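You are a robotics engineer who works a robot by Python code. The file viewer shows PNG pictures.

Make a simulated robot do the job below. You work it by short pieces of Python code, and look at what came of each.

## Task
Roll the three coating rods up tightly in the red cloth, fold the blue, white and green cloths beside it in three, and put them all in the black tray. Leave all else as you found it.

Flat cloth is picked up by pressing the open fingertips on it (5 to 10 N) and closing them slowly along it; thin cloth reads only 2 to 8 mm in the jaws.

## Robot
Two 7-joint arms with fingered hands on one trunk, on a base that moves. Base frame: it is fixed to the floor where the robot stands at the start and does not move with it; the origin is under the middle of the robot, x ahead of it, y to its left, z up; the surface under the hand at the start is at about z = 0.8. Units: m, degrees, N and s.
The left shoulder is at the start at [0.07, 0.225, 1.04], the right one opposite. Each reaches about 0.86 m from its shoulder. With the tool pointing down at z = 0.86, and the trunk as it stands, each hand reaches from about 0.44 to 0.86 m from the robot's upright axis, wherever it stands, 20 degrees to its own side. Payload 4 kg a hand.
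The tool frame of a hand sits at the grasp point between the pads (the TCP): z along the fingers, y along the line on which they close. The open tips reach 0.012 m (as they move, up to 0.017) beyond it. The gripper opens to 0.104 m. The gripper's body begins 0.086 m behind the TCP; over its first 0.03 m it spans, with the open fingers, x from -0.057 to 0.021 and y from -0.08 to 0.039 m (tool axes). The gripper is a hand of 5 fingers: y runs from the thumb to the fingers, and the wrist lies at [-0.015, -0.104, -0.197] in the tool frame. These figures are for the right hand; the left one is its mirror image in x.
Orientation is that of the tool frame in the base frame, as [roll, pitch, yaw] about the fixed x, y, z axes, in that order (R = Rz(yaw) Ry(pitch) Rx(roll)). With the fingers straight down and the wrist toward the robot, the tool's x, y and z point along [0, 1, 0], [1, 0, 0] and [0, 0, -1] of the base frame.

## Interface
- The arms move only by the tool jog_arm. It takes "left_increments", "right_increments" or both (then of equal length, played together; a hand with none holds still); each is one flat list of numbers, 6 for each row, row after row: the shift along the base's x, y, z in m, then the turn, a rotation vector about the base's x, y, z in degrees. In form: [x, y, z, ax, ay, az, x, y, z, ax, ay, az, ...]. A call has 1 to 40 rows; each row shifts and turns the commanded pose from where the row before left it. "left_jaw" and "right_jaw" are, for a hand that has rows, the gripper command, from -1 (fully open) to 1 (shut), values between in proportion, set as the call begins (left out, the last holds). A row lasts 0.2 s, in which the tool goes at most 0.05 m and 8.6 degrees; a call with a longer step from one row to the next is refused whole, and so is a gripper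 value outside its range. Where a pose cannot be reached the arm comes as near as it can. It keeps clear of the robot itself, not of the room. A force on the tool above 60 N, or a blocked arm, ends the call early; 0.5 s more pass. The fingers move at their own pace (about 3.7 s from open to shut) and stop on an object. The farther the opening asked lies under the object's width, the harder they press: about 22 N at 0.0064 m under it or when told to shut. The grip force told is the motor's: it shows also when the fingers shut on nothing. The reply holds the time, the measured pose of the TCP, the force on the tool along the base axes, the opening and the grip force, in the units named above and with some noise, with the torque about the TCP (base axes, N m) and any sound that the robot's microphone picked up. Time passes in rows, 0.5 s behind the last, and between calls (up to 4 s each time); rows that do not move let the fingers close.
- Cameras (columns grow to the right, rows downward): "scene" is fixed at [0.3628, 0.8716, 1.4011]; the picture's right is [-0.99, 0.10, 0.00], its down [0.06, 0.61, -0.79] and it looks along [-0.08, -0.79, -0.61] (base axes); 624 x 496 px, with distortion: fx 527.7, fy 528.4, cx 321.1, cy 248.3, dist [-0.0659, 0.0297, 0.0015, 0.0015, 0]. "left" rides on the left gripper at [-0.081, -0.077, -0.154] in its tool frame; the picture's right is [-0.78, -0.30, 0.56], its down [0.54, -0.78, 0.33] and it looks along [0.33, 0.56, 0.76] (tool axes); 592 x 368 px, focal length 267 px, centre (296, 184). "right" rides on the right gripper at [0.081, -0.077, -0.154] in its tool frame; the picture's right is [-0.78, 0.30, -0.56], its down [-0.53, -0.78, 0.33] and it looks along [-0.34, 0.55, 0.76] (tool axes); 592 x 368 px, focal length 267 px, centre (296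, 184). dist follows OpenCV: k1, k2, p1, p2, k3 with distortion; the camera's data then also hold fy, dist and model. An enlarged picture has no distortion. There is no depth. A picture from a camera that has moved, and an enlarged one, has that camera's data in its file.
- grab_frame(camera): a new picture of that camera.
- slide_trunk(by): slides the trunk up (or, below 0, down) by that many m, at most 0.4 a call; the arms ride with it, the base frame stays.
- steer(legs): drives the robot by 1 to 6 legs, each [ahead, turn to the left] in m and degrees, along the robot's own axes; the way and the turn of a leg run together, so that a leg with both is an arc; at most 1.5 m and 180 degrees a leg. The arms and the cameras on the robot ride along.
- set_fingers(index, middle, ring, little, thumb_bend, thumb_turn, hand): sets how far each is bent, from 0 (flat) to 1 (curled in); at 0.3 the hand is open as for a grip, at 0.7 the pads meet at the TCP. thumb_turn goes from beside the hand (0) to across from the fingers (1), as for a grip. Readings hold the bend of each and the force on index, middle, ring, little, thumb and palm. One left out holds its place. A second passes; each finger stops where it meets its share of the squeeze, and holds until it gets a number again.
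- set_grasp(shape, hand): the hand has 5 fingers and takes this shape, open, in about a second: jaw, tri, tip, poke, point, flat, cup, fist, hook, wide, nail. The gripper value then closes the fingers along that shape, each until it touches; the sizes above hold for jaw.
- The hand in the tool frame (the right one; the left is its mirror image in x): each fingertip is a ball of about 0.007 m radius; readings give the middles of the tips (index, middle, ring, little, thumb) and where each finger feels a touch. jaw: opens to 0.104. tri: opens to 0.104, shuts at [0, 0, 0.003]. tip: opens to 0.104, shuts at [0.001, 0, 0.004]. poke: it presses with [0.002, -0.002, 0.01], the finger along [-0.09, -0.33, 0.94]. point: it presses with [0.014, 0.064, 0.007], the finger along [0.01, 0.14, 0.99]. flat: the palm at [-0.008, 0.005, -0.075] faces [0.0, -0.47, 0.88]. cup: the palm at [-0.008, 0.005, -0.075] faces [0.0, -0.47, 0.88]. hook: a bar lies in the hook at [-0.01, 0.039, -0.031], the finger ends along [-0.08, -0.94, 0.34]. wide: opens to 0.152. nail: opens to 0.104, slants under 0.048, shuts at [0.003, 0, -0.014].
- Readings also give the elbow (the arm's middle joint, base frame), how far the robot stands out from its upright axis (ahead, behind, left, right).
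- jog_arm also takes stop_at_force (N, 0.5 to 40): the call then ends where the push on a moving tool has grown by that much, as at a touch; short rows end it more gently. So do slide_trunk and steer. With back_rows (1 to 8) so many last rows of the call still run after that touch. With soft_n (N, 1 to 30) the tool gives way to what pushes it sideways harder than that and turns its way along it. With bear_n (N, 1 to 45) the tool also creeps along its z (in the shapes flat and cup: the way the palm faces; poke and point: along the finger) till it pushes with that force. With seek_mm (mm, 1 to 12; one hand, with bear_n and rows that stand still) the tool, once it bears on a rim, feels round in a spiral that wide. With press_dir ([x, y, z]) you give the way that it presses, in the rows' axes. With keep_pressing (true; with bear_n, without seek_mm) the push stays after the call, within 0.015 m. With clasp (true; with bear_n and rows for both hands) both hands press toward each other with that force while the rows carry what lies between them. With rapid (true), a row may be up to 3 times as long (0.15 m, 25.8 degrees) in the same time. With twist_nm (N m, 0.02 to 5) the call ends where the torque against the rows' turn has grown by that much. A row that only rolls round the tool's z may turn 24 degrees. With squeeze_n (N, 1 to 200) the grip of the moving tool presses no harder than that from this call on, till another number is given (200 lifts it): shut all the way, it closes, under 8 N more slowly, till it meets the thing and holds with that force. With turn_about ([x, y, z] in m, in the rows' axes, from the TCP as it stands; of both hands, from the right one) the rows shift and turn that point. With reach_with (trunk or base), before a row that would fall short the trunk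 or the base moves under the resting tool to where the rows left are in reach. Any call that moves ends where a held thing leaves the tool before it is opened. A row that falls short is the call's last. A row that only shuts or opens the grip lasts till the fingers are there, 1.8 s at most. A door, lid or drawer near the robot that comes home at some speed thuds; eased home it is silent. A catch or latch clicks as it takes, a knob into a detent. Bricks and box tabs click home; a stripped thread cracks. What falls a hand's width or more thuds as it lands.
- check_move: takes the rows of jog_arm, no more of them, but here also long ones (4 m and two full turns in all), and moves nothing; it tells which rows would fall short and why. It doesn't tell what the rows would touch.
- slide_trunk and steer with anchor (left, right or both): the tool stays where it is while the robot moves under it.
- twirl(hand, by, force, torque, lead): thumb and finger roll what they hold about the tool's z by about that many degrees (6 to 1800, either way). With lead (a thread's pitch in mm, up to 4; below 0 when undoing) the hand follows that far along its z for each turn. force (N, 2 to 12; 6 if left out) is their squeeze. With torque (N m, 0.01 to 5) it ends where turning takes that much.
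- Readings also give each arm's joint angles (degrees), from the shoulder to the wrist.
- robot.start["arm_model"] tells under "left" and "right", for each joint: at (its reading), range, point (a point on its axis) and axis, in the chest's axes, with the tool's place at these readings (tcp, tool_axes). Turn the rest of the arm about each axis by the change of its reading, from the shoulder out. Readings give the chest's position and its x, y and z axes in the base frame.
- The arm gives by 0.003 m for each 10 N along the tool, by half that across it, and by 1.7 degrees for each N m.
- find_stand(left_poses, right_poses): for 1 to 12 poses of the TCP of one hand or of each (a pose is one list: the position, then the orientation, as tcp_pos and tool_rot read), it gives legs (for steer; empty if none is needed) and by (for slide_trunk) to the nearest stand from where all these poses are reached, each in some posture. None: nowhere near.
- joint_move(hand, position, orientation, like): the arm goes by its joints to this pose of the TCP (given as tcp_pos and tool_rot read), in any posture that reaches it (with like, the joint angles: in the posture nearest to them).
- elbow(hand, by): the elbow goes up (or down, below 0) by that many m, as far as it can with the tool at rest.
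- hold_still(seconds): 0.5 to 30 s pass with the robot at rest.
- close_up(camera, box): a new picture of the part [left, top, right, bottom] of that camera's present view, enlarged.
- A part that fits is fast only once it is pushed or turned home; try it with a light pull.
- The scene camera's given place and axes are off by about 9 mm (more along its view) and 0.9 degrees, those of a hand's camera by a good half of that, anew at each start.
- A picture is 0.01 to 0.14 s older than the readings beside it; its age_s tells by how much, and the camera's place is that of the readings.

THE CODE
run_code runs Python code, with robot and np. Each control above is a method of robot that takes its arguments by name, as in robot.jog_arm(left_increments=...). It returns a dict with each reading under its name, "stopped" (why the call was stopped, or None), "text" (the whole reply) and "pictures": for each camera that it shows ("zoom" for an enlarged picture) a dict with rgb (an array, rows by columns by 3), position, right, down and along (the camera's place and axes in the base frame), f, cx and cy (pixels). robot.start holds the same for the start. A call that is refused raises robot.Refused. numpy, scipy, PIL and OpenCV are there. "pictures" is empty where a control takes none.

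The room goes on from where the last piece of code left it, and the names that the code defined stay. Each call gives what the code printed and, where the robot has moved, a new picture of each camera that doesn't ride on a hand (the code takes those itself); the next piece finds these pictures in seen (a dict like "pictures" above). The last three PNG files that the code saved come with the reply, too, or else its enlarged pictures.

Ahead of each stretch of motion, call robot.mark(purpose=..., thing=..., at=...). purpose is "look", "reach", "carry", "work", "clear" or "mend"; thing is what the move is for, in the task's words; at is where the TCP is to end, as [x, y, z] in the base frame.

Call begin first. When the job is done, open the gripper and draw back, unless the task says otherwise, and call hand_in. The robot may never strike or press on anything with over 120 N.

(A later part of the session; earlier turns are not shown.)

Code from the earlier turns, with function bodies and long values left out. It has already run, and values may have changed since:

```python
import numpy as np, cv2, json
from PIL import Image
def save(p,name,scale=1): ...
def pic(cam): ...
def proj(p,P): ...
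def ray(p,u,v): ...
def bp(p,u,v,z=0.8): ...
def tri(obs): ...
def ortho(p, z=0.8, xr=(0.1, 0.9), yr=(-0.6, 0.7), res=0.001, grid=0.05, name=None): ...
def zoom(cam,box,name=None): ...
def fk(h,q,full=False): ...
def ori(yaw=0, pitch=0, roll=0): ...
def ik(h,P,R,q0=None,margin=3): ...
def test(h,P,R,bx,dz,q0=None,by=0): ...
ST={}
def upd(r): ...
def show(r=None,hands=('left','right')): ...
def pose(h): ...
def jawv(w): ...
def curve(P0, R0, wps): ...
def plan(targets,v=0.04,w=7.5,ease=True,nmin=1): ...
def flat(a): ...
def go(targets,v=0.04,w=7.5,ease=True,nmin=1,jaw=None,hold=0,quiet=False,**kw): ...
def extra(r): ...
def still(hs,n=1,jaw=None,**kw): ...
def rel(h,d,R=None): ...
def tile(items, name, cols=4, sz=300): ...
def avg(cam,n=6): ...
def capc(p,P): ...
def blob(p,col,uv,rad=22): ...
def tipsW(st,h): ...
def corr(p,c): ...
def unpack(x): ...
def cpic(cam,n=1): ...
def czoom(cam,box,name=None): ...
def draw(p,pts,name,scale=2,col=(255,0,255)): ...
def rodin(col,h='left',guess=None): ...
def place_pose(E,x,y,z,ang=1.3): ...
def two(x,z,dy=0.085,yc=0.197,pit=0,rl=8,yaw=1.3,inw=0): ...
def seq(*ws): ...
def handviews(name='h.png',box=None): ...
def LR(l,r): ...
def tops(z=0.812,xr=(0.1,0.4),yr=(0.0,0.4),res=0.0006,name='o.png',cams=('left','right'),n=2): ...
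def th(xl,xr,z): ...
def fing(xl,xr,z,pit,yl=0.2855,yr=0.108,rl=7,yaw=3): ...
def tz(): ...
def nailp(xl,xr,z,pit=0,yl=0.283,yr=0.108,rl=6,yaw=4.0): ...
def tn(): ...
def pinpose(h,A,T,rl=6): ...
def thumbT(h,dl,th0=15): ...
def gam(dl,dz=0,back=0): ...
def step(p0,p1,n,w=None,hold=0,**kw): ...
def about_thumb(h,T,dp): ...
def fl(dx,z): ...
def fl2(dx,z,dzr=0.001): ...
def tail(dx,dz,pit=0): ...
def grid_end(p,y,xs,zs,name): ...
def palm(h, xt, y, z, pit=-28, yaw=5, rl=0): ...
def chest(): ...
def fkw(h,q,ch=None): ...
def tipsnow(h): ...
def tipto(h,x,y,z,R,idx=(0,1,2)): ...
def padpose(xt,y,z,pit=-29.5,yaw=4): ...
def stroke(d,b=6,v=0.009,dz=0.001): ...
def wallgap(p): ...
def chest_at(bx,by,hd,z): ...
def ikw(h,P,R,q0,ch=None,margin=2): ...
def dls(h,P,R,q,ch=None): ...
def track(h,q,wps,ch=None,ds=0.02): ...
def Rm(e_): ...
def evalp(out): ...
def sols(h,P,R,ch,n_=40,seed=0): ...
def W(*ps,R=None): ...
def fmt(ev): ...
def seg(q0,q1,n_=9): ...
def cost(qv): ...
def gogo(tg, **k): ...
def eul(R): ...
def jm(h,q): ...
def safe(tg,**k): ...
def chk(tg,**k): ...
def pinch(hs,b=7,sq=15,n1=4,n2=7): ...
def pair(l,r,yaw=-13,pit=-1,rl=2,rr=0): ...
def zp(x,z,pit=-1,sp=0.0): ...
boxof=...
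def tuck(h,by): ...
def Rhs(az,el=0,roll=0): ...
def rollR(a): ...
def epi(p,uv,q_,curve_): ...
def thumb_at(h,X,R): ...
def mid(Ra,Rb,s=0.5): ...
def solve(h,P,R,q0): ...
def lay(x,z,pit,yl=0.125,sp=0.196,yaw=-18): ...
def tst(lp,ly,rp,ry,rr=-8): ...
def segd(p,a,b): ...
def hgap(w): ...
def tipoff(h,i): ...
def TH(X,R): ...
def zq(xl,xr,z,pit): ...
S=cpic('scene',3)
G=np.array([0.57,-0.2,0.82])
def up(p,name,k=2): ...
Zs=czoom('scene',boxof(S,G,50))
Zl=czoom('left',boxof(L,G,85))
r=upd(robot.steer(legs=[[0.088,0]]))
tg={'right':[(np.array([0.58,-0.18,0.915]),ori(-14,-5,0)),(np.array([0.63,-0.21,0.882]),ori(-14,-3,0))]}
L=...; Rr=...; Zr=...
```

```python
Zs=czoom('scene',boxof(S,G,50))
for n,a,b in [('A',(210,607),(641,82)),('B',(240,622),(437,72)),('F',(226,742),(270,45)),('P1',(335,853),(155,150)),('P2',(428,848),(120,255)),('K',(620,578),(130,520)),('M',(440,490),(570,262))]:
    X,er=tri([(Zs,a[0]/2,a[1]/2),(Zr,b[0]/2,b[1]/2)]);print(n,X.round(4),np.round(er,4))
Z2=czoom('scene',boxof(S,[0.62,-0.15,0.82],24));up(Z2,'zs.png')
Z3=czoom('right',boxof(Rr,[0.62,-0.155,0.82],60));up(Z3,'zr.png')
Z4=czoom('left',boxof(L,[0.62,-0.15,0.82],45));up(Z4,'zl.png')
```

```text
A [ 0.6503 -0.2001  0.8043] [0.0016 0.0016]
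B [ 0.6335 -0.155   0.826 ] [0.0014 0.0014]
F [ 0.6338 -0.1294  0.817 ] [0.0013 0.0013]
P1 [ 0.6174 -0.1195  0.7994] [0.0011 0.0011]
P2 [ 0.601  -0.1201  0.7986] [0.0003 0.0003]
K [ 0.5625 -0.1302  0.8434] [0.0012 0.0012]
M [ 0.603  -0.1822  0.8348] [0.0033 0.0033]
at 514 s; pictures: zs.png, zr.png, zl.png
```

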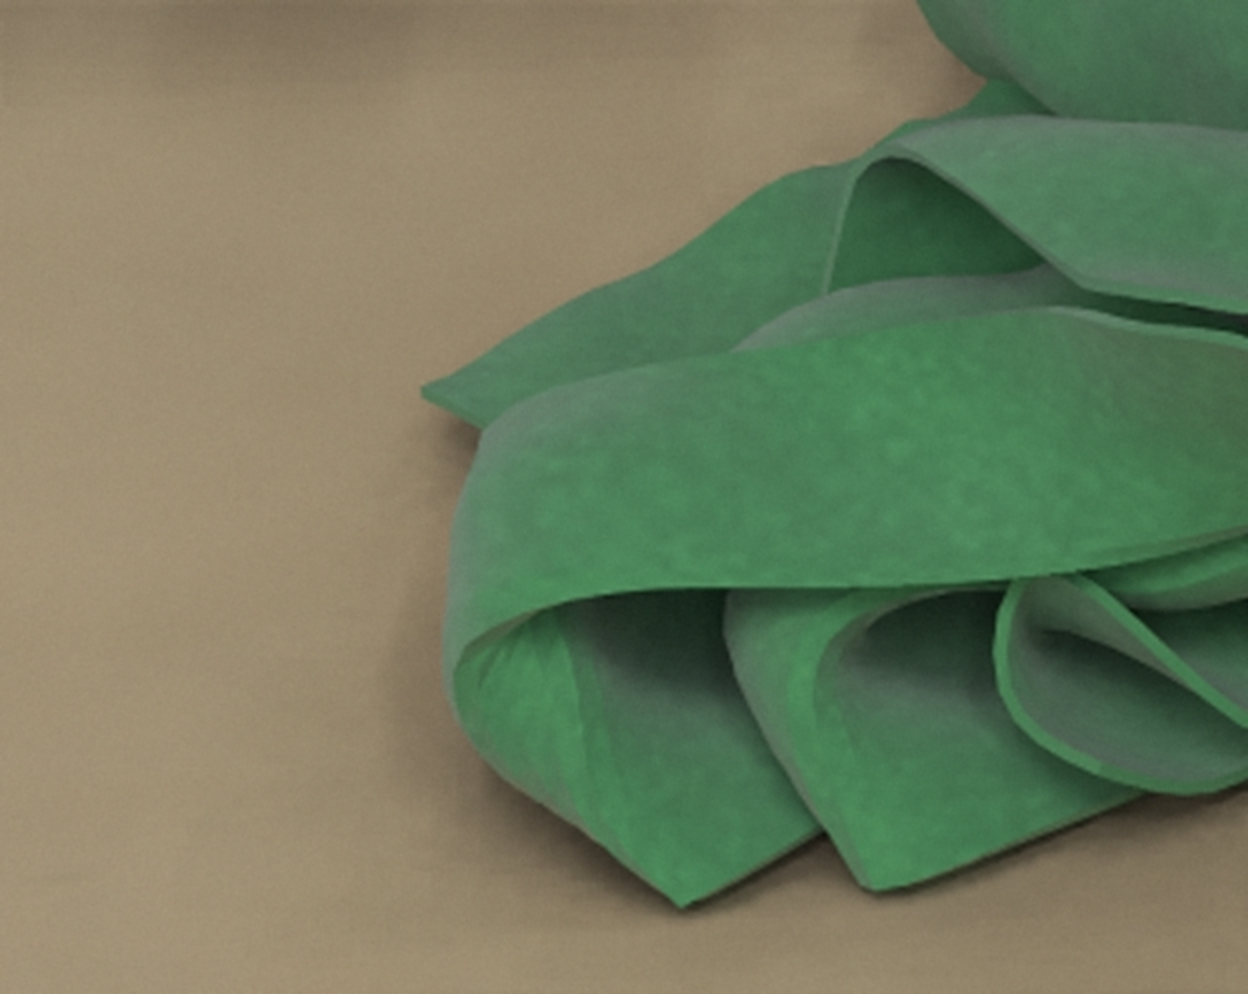

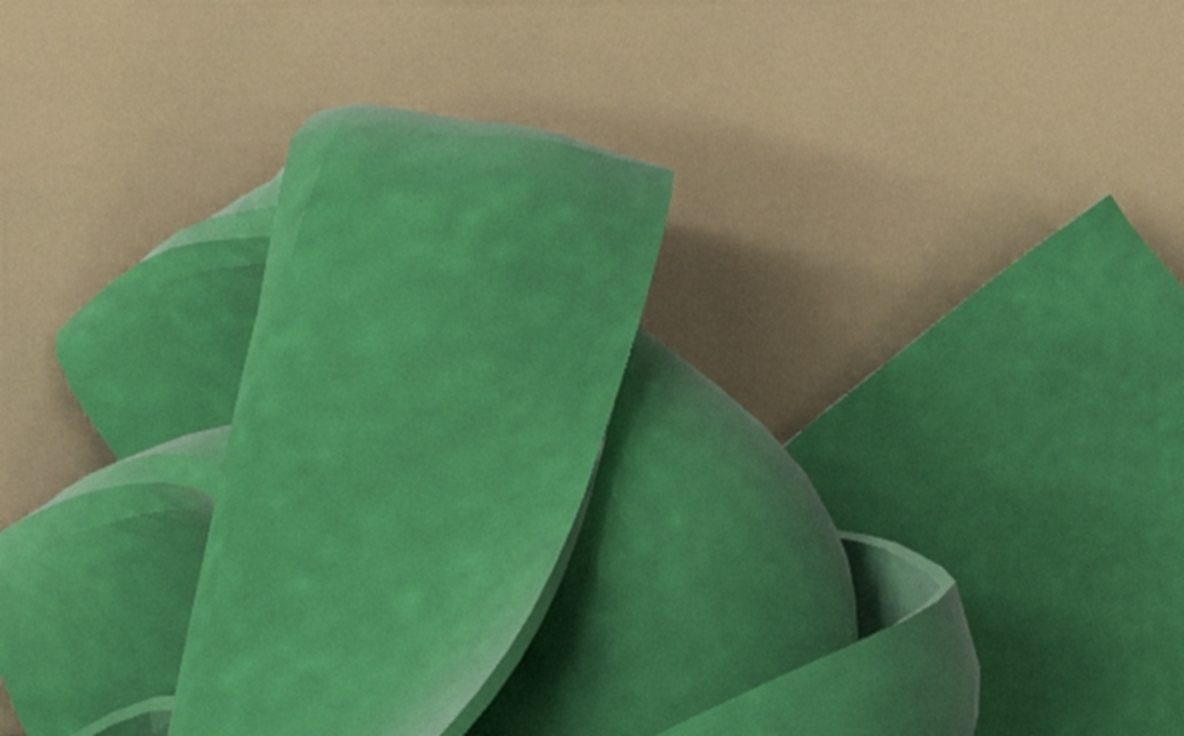

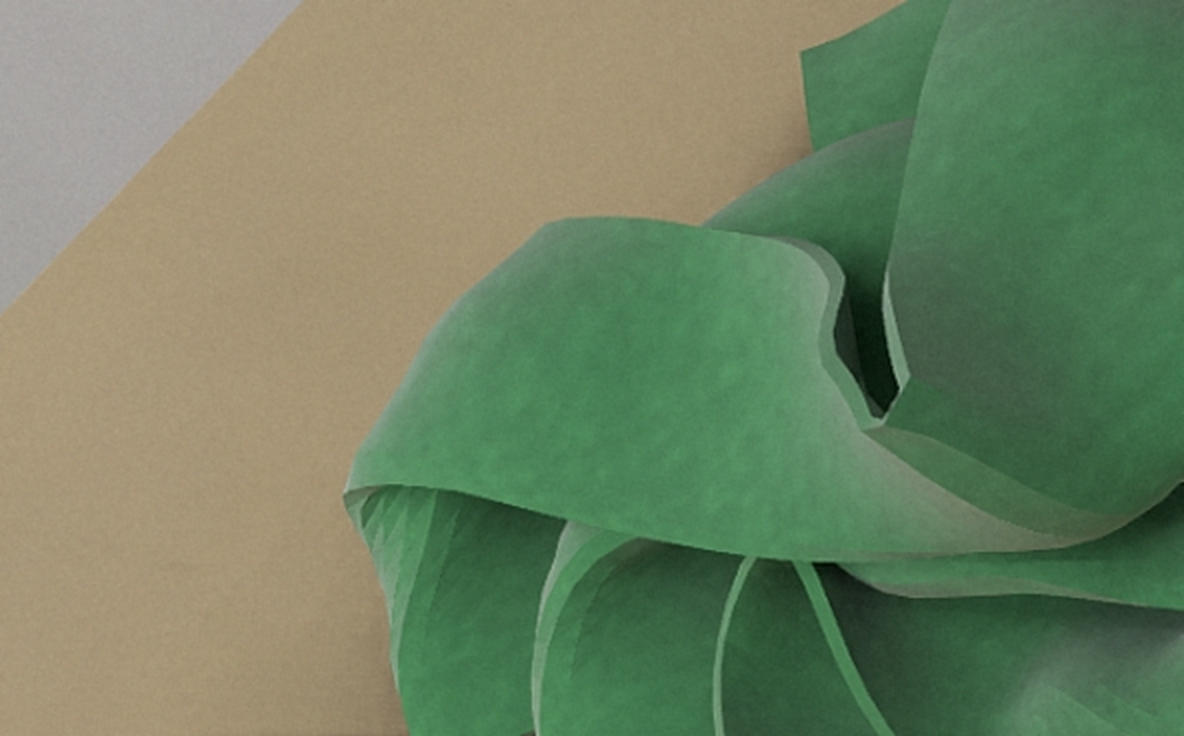

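```python
Rg=ori(-6,-1,0)
tg={'right':[(np.array([0.634,-0.201,0.84]),Rg),(np.array([0.629,-0.2005,0.817]),Rg)]}
if safe(tg,v=0.015):
    gogo(tg,v=0.013,jaw={'right':jawv(0.038)});print(ST['right_elbow'],tipsW(ST,'right').round(3))
    L,Rr=handviews('h.png')
    Zr=czoom('right',[220,150,380,300]);up(Zr,'zr.png')
```

```text
right er 0.000 mg 32 j2 wall 0.042 ez 1.08 ey -0.21..-0.20 [ 42.   9. -32.  45.  20. -43.  10.]
every row is in reach
t 515.8 stopped None base [-0.0094, 0.1244, -14.0] chest z 1.3173
  right [0.6293, -0.2001, 0.8164] [179.1, 0.1, 83.7] F [1.1, 0.5, 0.6] w 0.0383 g 0.1 ff [0.0, 0.0, 0.0, 0.0, 0.1, 0.1] q [41.5, 8.3, -31.1, 44.4, 19.3, -42.7, 10.8]
[0.218, -0.2, 1.083] [[ 0.656 -0.197  0.813]
 [ 0.654 -0.214  0.813]
 [ 0.653 -0.23   0.816]
 [ 0.653 -0.246  0.828]
 [ 0.603 -0.197  0.813]]
at 516 s; pictures: scene, h.png, zr.png
```

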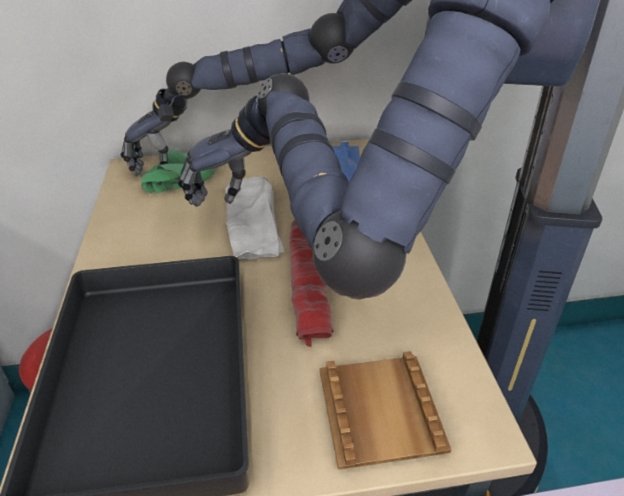

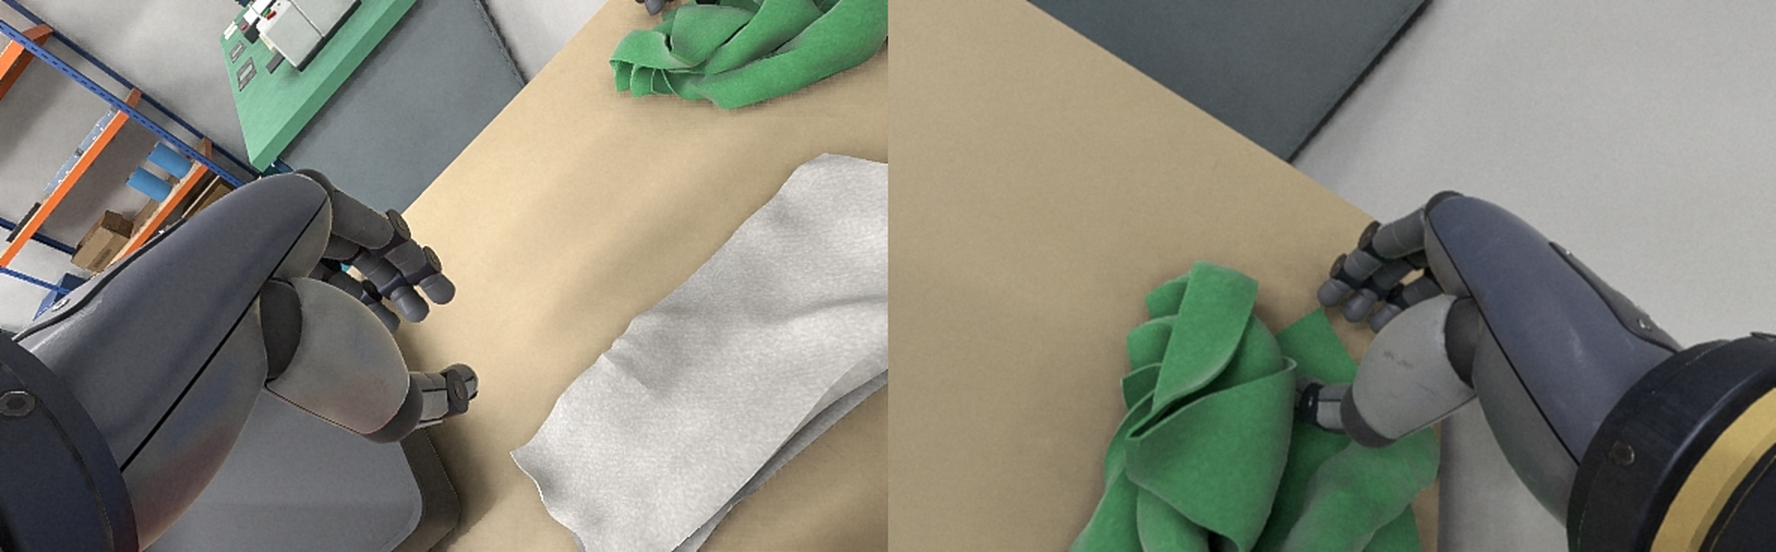

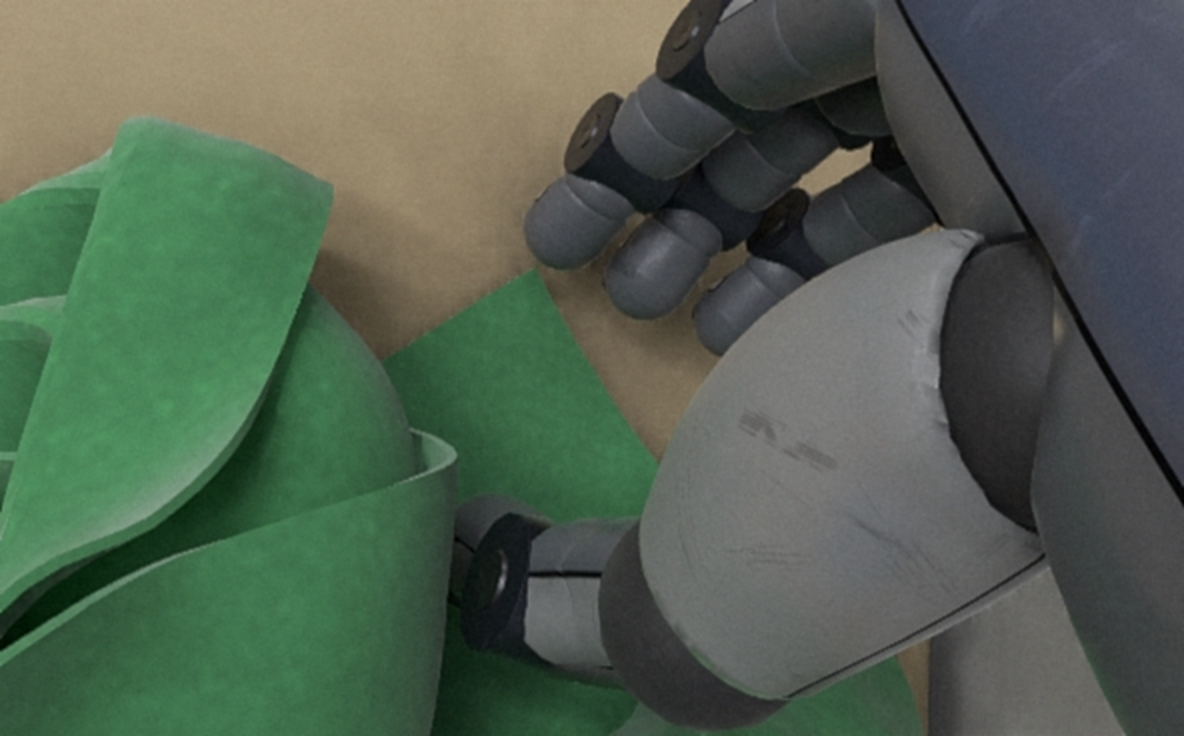

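```python
robot.mark(purpose='work',thing='green cloth (pick up by a corner)',at=[0.63,-0.19,0.86])
gogo({'right':[(np.array([0.627,-0.201,0.8135]),Rg)]},v=0.003)
pinch(['right'],b=8)
Zr=czoom('right',[220,150,380,300]);up(Zr,'zr0.png',1)
P,_=pose('right')
gogo({'right':[(P+[0.004,0,0.03],None)]},v=0.008)
L,Rr=handviews('h.png')
Zs=czoom('scene',boxof(S,G,55),'zs.png')
```

```text
t 516.5 stopped None base [-0.0094, 0.1244, -14.0] chest z 1.3173
  right [0.6271, -0.2014, 0.8133] [179.1, 0.1, 84.2] F [1.6, 1.0, 1.2] w 0.0383 g 0.0 ff [0.1, 0.1, 0.0, 0.0, 0.0, 0.0] q [41.2, 8.5, -31.2, 44.3, 20.0, -42.2, 9.8]
t 517.5 stopped None base [-0.0094, 0.1244, -14.0] chest z 1.3174
  right [0.6278, -0.2009, 0.8133] [179.2, 0.1, 84.2] F [0.9, 0.7, 8.7] w 0.0371 g 0.0 ff [0.0, 0.1, 0.0, 0.0, 0.0, 0.0] q [41.7, 8.2, -31.1, 43.2, 20.3, -41.8, 9.5]
right [0.8094 0.8103 0.813  0.8095]
t 520.9 stopped None base [-0.0094, 0.1244, -14.0] chest z 1.3173
  right [0.6283, -0.2015, 0.8118] [178.7, 0.1, 84.2] F [0.9, -0.1, 7.8] w 0.0 g 15.1 ff [0.0, 0.0, 0.0, 0.1, 0.0, 0.0] q [41.5, 8.2, -31.1, 43.2, 20.0, -41.2, 9.6]
right [[0.627, -0.193, 0.81], [0.629, -0.212, 0.809], [0.626, -0.229, 0.812], [0.63, -0.203, 0.812]]
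t 522.4 stopped None base [-0.0094, 0.1244, -14.0] chest z 1.3173
  right [0.6306, -0.2021, 0.8365] [179.1, 0.1, 84.2] F [-0.5, 0.4, -1.3] w 0.0 g 3.2 ff [0.1, 0.0, 0.0, 0.1, 0.0, 0.1] q [41.4, 9.5, -30.7, 48.7, 19.9, -46.4, 10.5]
at 523 s; pictures: scene, zr0.png, h.png, zs.png
```

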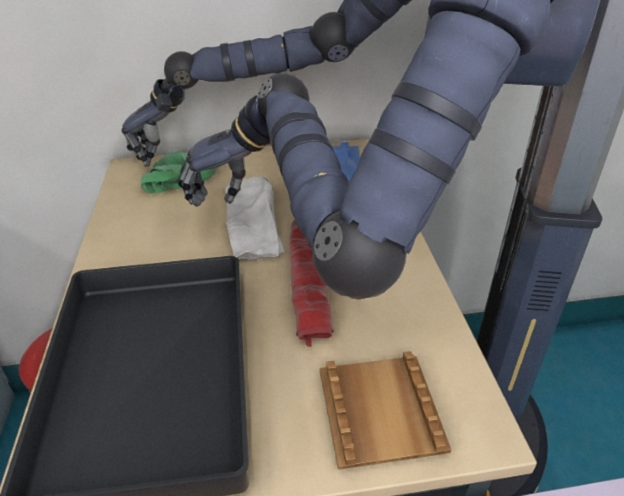

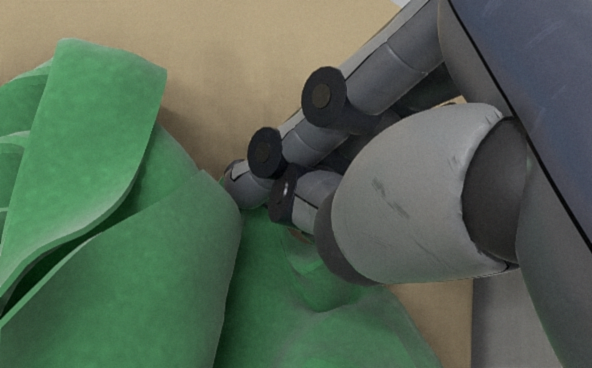

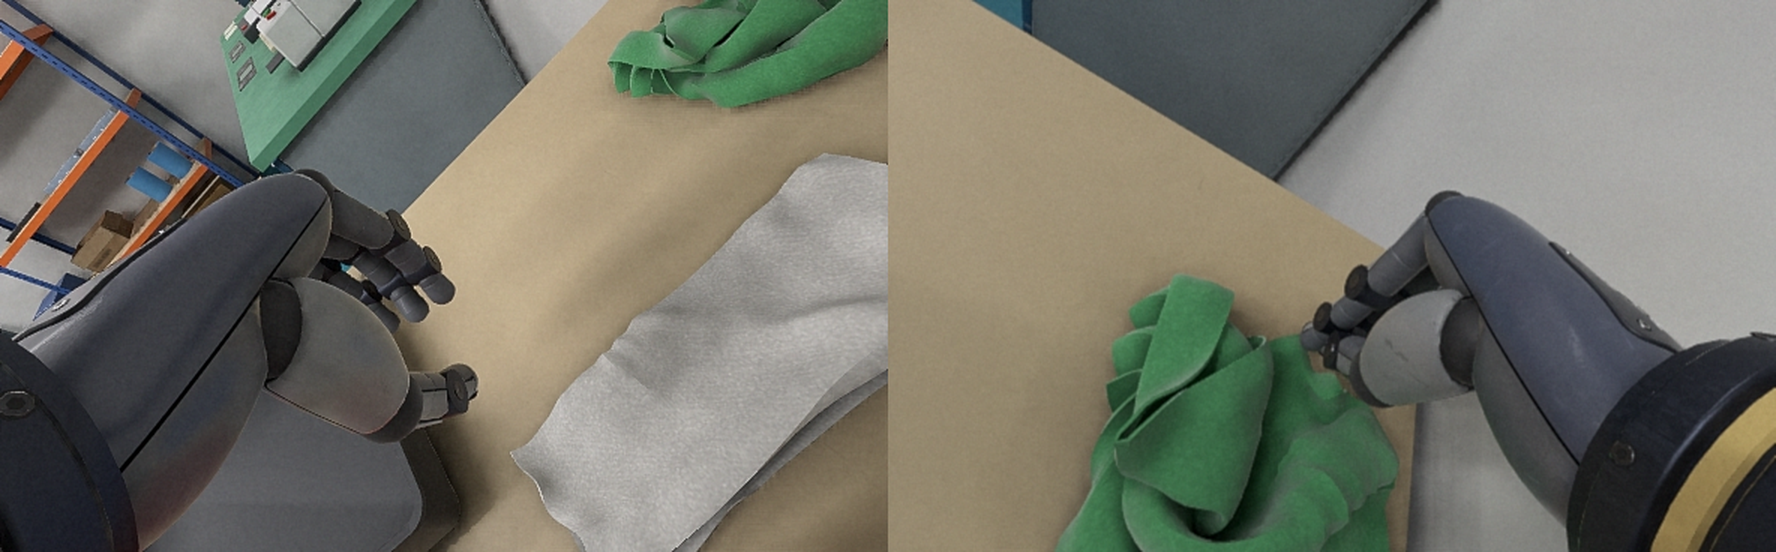

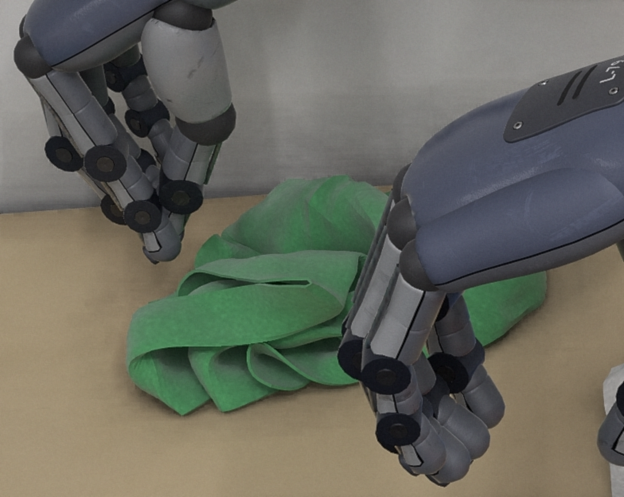

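```python
robot.mark(purpose='mend',thing='green cloth (pinch missed)',at=[0.62,-0.2,0.86])
gogo({'right':[(np.array([0.628,-0.205,0.862]),Rg)]},v=0.004,jaw={'right':jawv(0.05)},hold=1)
L,Rr=handviews('h.png')
Zr=czoom('right',boxof(Rr,[0.60,-0.19,0.81],110));up(Zr,'zr.png')
ortho(Zr,0.805,(0.50,0.70),(-0.30,-0.08),0.0003,name='o1.png');
```

```text
t 524.6 stopped None base [-0.0094, 0.1244, -14.0] chest z 1.3173
  right [0.6286, -0.204, 0.8621] [179.1, 0.1, 84.2] F [-1.1, -0.6, -1.6] w 0.0497 g 0.0 ff [0.0, 0.1, 0.0, 0.0, 0.0, 0.0] q [40.9, 11.2, -30.1, 55.0, 20.0, -51.4, 11.4]
at 525 s; pictures: scene, h.png, zr.png, o1.png
```

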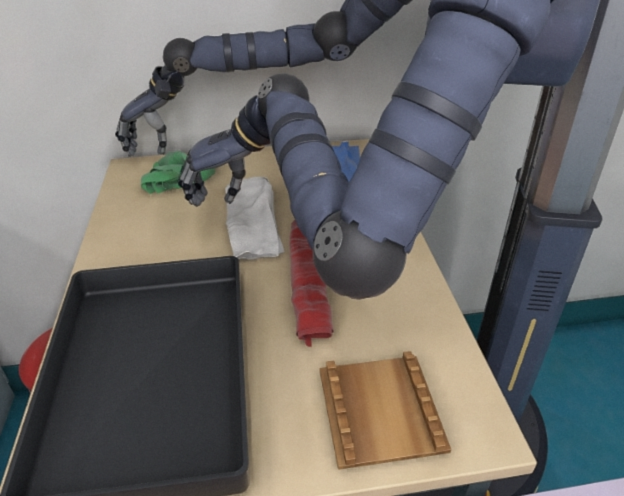

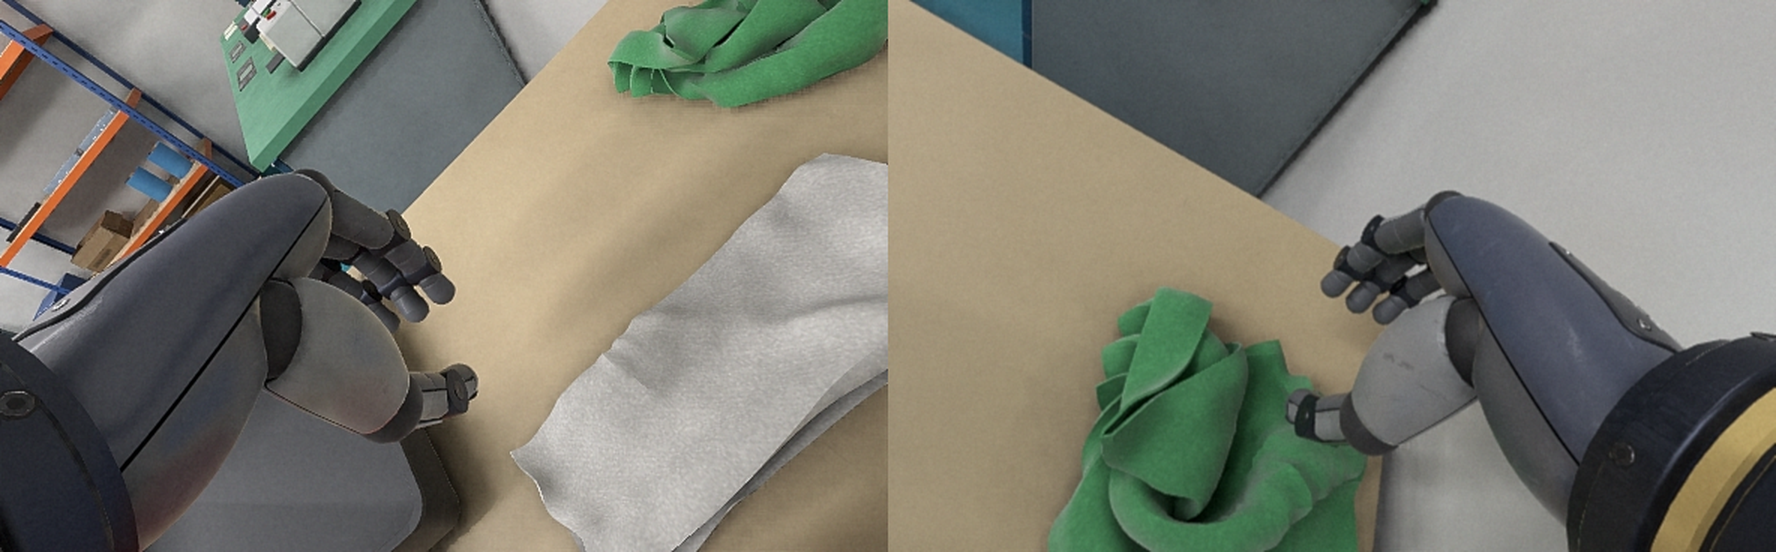

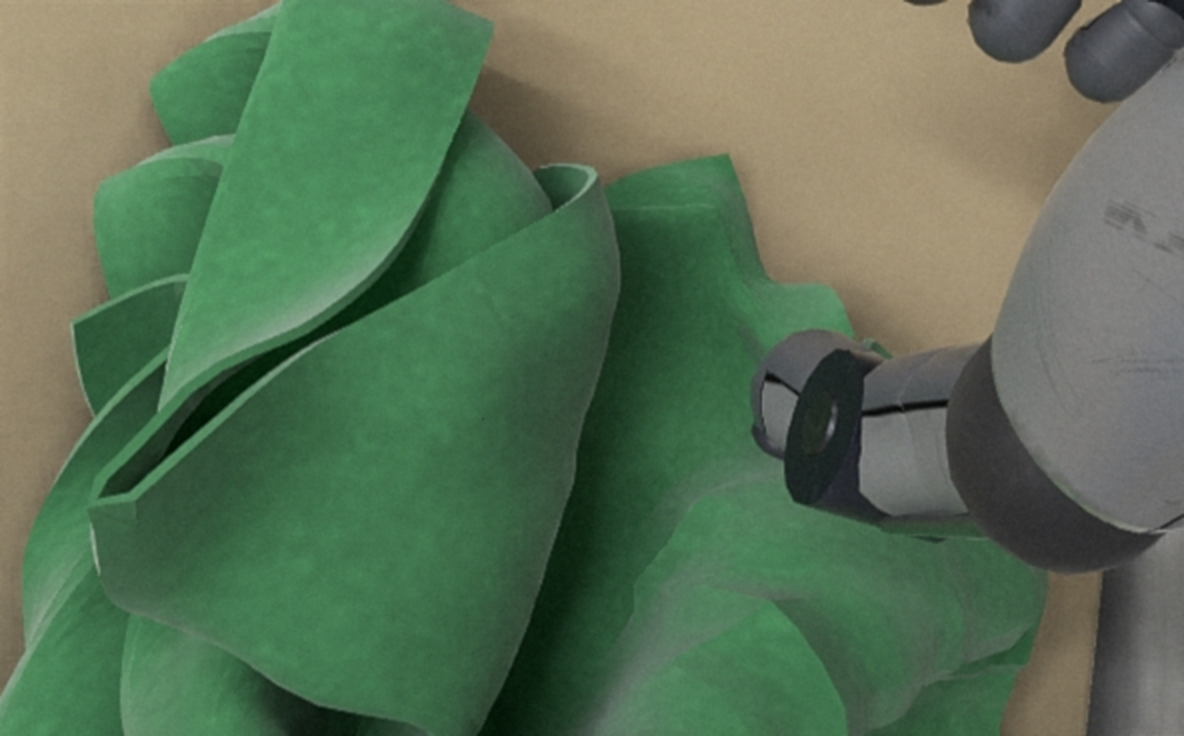

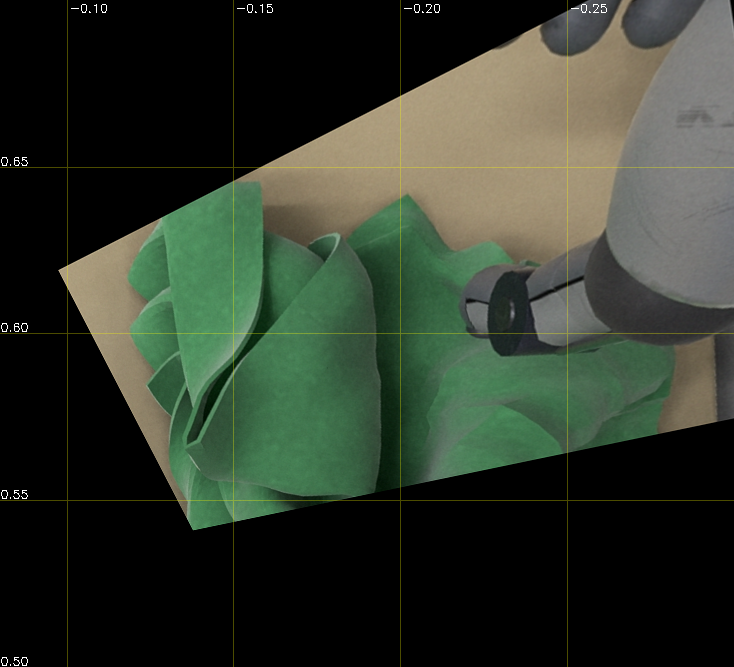

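```python
Rg=ori(-8,-1,0)
tg={'right':[(np.array([0.603,-0.202,0.85]),Rg),(np.array([0.597,-0.202,0.8145]),Rg)]}
if safe(tg,v=0.012):
    gogo(tg,v=0.012,jaw={'right':jawv(0.054)});print(ST['right_elbow'],tipsW(ST,'right').round(3))
    Zr=czoom('right',[220,150,380,300]);up(Zr,'zr0.png',1)
    pinch(['right'],b=9,n1=3,n2=9)
    Zr=czoom('right',[220,150,380,300]);up(Zr,'zr1.png',1)
    P,_=pose('right')
    gogo({'right':[(P+[0.006,0.004,0.05],None)]},v=0.012)
    L,Rr=handviews('h.png')
```

```text
right er 0.000 mg 35 j2 wall 0.035 ez 1.06 ey -0.22..-0.21 [ 34.  12. -30.  57.  16. -47.  16.]
every row is in reach
t 526.4 stopped None base [-0.0094, 0.1244, -14.0] chest z 1.3173
  right [0.5962, -0.2023, 0.8141] [178.8, -0.1, 82.0] F [0.5, -0.3, 1.3] w 0.0533 g 0.1 ff [0.1, 0.1, 0.1, 0.0, 0.0, 0.1] q [34.0, 12.0, -29.8, 57.5, 15.9, -47.1, 15.7]
[0.18, -0.2131, 1.058] [[ 0.631 -0.201  0.811]
 [ 0.629 -0.218  0.812]
 [ 0.627 -0.234  0.815]
 [ 0.627 -0.249  0.828]
 [ 0.561 -0.198  0.81 ]]
t 527.5 stopped None base [-0.0094, 0.1244, -14.0] chest z 1.3173
  right [0.5978, -0.2019, 0.8137] [178.8, -0.2, 82.0] F [-0.9, -0.9, 6.4] w 0.0551 g 0.1 ff [0.1, 0.0, 0.0, 0.1, 0.0, 0.0] q [34.5, 11.7, -29.8, 56.5, 16.1, -46.7, 15.4]
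right [0.8106 0.8114 0.8147 0.8101]
t 531.6 stopped None base [-0.0094, 0.1244, -14.0] chest z 1.3173
  right [0.5979, -0.202, 0.8127] [178.6, -0.1, 82.0] F [-1.9, -0.2, 8.7] w 0.0005 g 15.1 ff [0.0, 0.1, 0.0, 0.0, 0.0, 0.1] q [34.4, 11.6, -29.8, 56.1, 16.0, -46.2, 15.3]
right [[0.597, -0.194, 0.811], [0.595, -0.213, 0.81], [0.594, -0.228, 0.813], [0.58, -0.199, 0.811]]
t 533.3 stopped None base [-0.0094, 0.1244, -14.0] chest z 1.3173
  right [0.6026, -0.1982, 0.8561] [178.8, -0.2, 81.9] F [-0.8, 0.0, -0.9] w 0.0004 g 15.3 ff [0.0, 0.1, 0.0, 0.1, 0.0, 0.0] q [35.0, 12.8, -29.1, 64.1, 16.0, -54.2, 16.5]
at 533 s; pictures: scene, zr0.png, zr1.png, h.png
```

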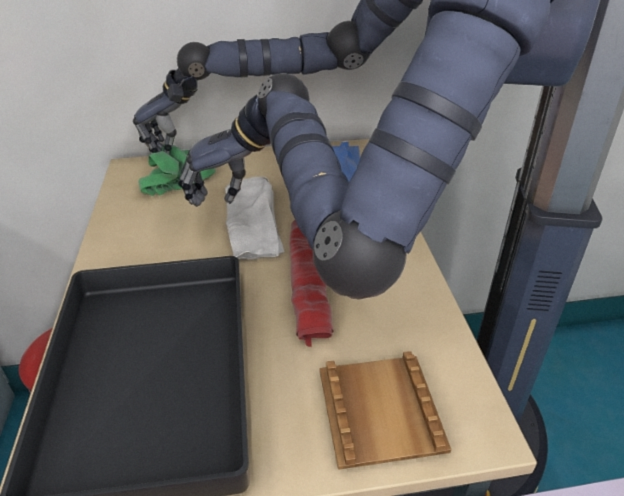

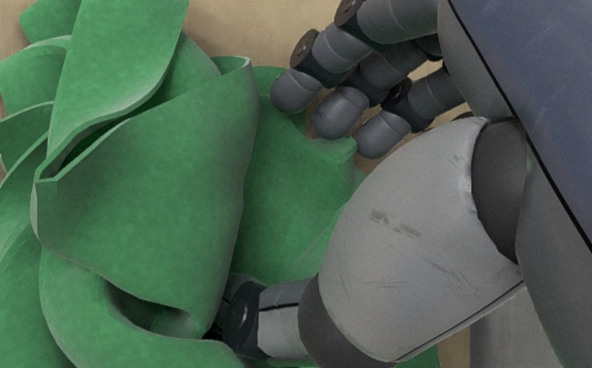

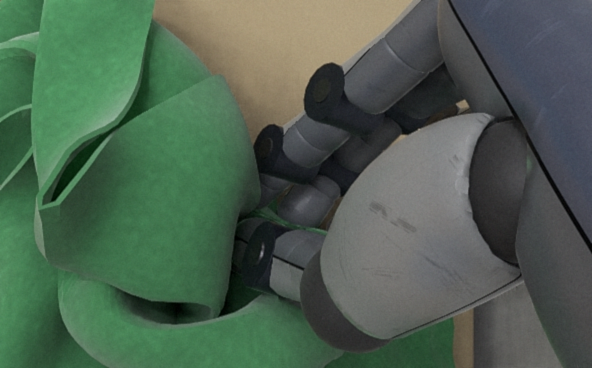

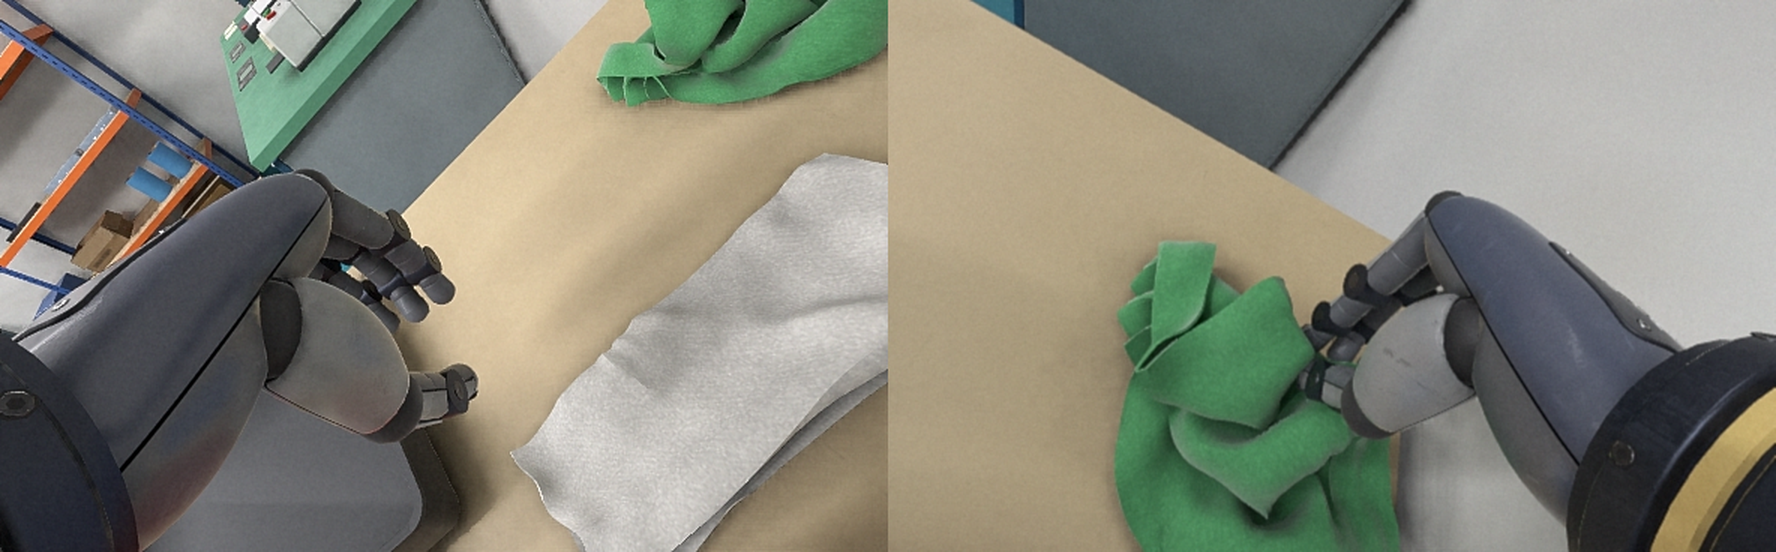

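```python
robot.mark(purpose='carry',thing='green cloth (hang it out)',at=[0.59,-0.03,1.19])
ws=[LR((np.array([0.47,0.13,0.935]),ori(-20,-12,0)),(np.array([0.60,-0.18,0.95]),ori(-10,-10,0))),
    LR((np.array([0.485,0.16,0.945]),ori(-28,-18,0)),(np.array([0.595,-0.12,1.08]),ori(-10,-24,0))),
    LR((np.array([0.50,0.17,0.95]),ori(-36,-25,0)),(np.array([0.59,-0.04,1.185]),ori(-8,-35,0)))]
if safe(seq(*ws),v=0.025):
    gogo(seq(*ws),v=0.025);print(ST['right_elbow'],ST['left_elbow'])
    L,Rr=handviews('h.png')
    S=cpic('scene',2);Zs=czoom('scene',boxof(S,[0.59,-0.04,0.99],150),'zs.png')
```

```text
left er 0.000 mg 19 j4 wall 0.421 ez 1.06 ey 0.46..0.57 [ 20.  57. -57. 122.  -8. -39.  65.]
right er 0.000 mg 26 j2 wall 0.029 ez 1.05 ey -0.23..-0.17 [ 39.   3. -36. 111. -12. -79.  32.]
every row is in reach
t 537.0 stopped None base [-0.0094, 0.1244, -14.0] chest z 1.3167
  left [0.4997, 0.17, 0.9505] [154.9, 0.0, 54.0] F [0.3, 0.4, 2.3] w 0.0304 g 0.1 ff [0.0, 0.1, 0.0, 0.1, 0.1, 0.1] q [19.2, 57.0, -56.0, 122.2, -7.3, -38.7, 64.3]
  right [0.5901, -0.04, 1.1854] [145.0, -0.2, 82.1] F [-0.4, -0.2, -1.9] w 0.0 g 14.3 ff [0.0, 0.0, 0.0, 0.0, 0.1, 0.1] q [47.5, 12.6, -46.3, 110.8, -5.4, -80.8, 45.5]
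[0.232, -0.224, 1.107] [0.249, 0.571, 1.138]
at 539 s; pictures: scene, h.png, zs.png
```

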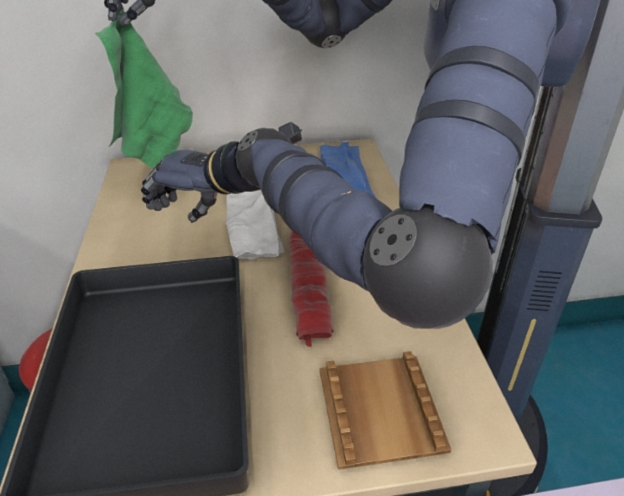

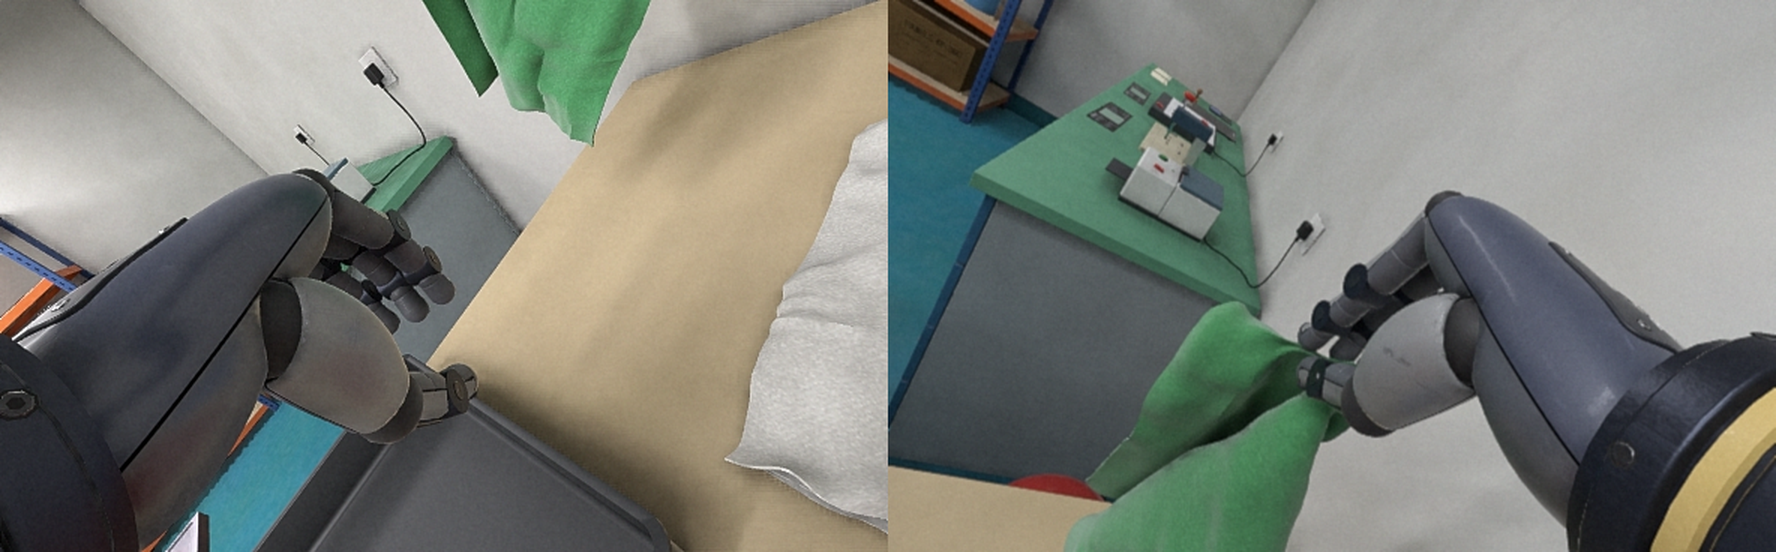

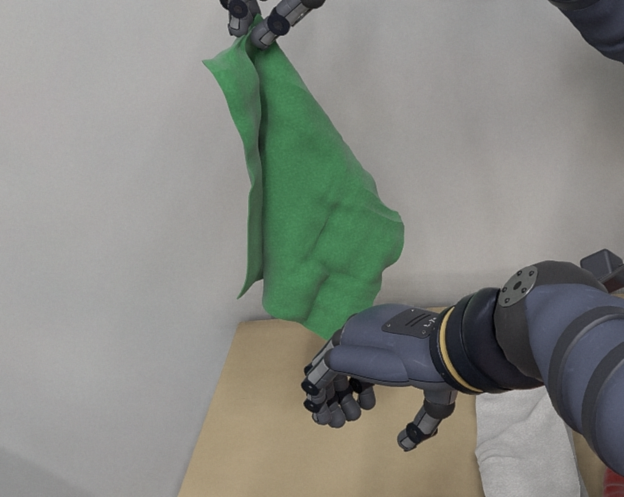

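```python
Zs=czoom('scene',[70,0,230,180]);up(Zs,'zs.png')
Zl=czoom('left',[260,0,460,125]);up(Zl,'zl.png')
Zr=czoom('right',[80,170,400,368]);up(Zr,'zr.png')
```

```text
at 541 s; pictures: zs.png, zl.png, zr.png
```

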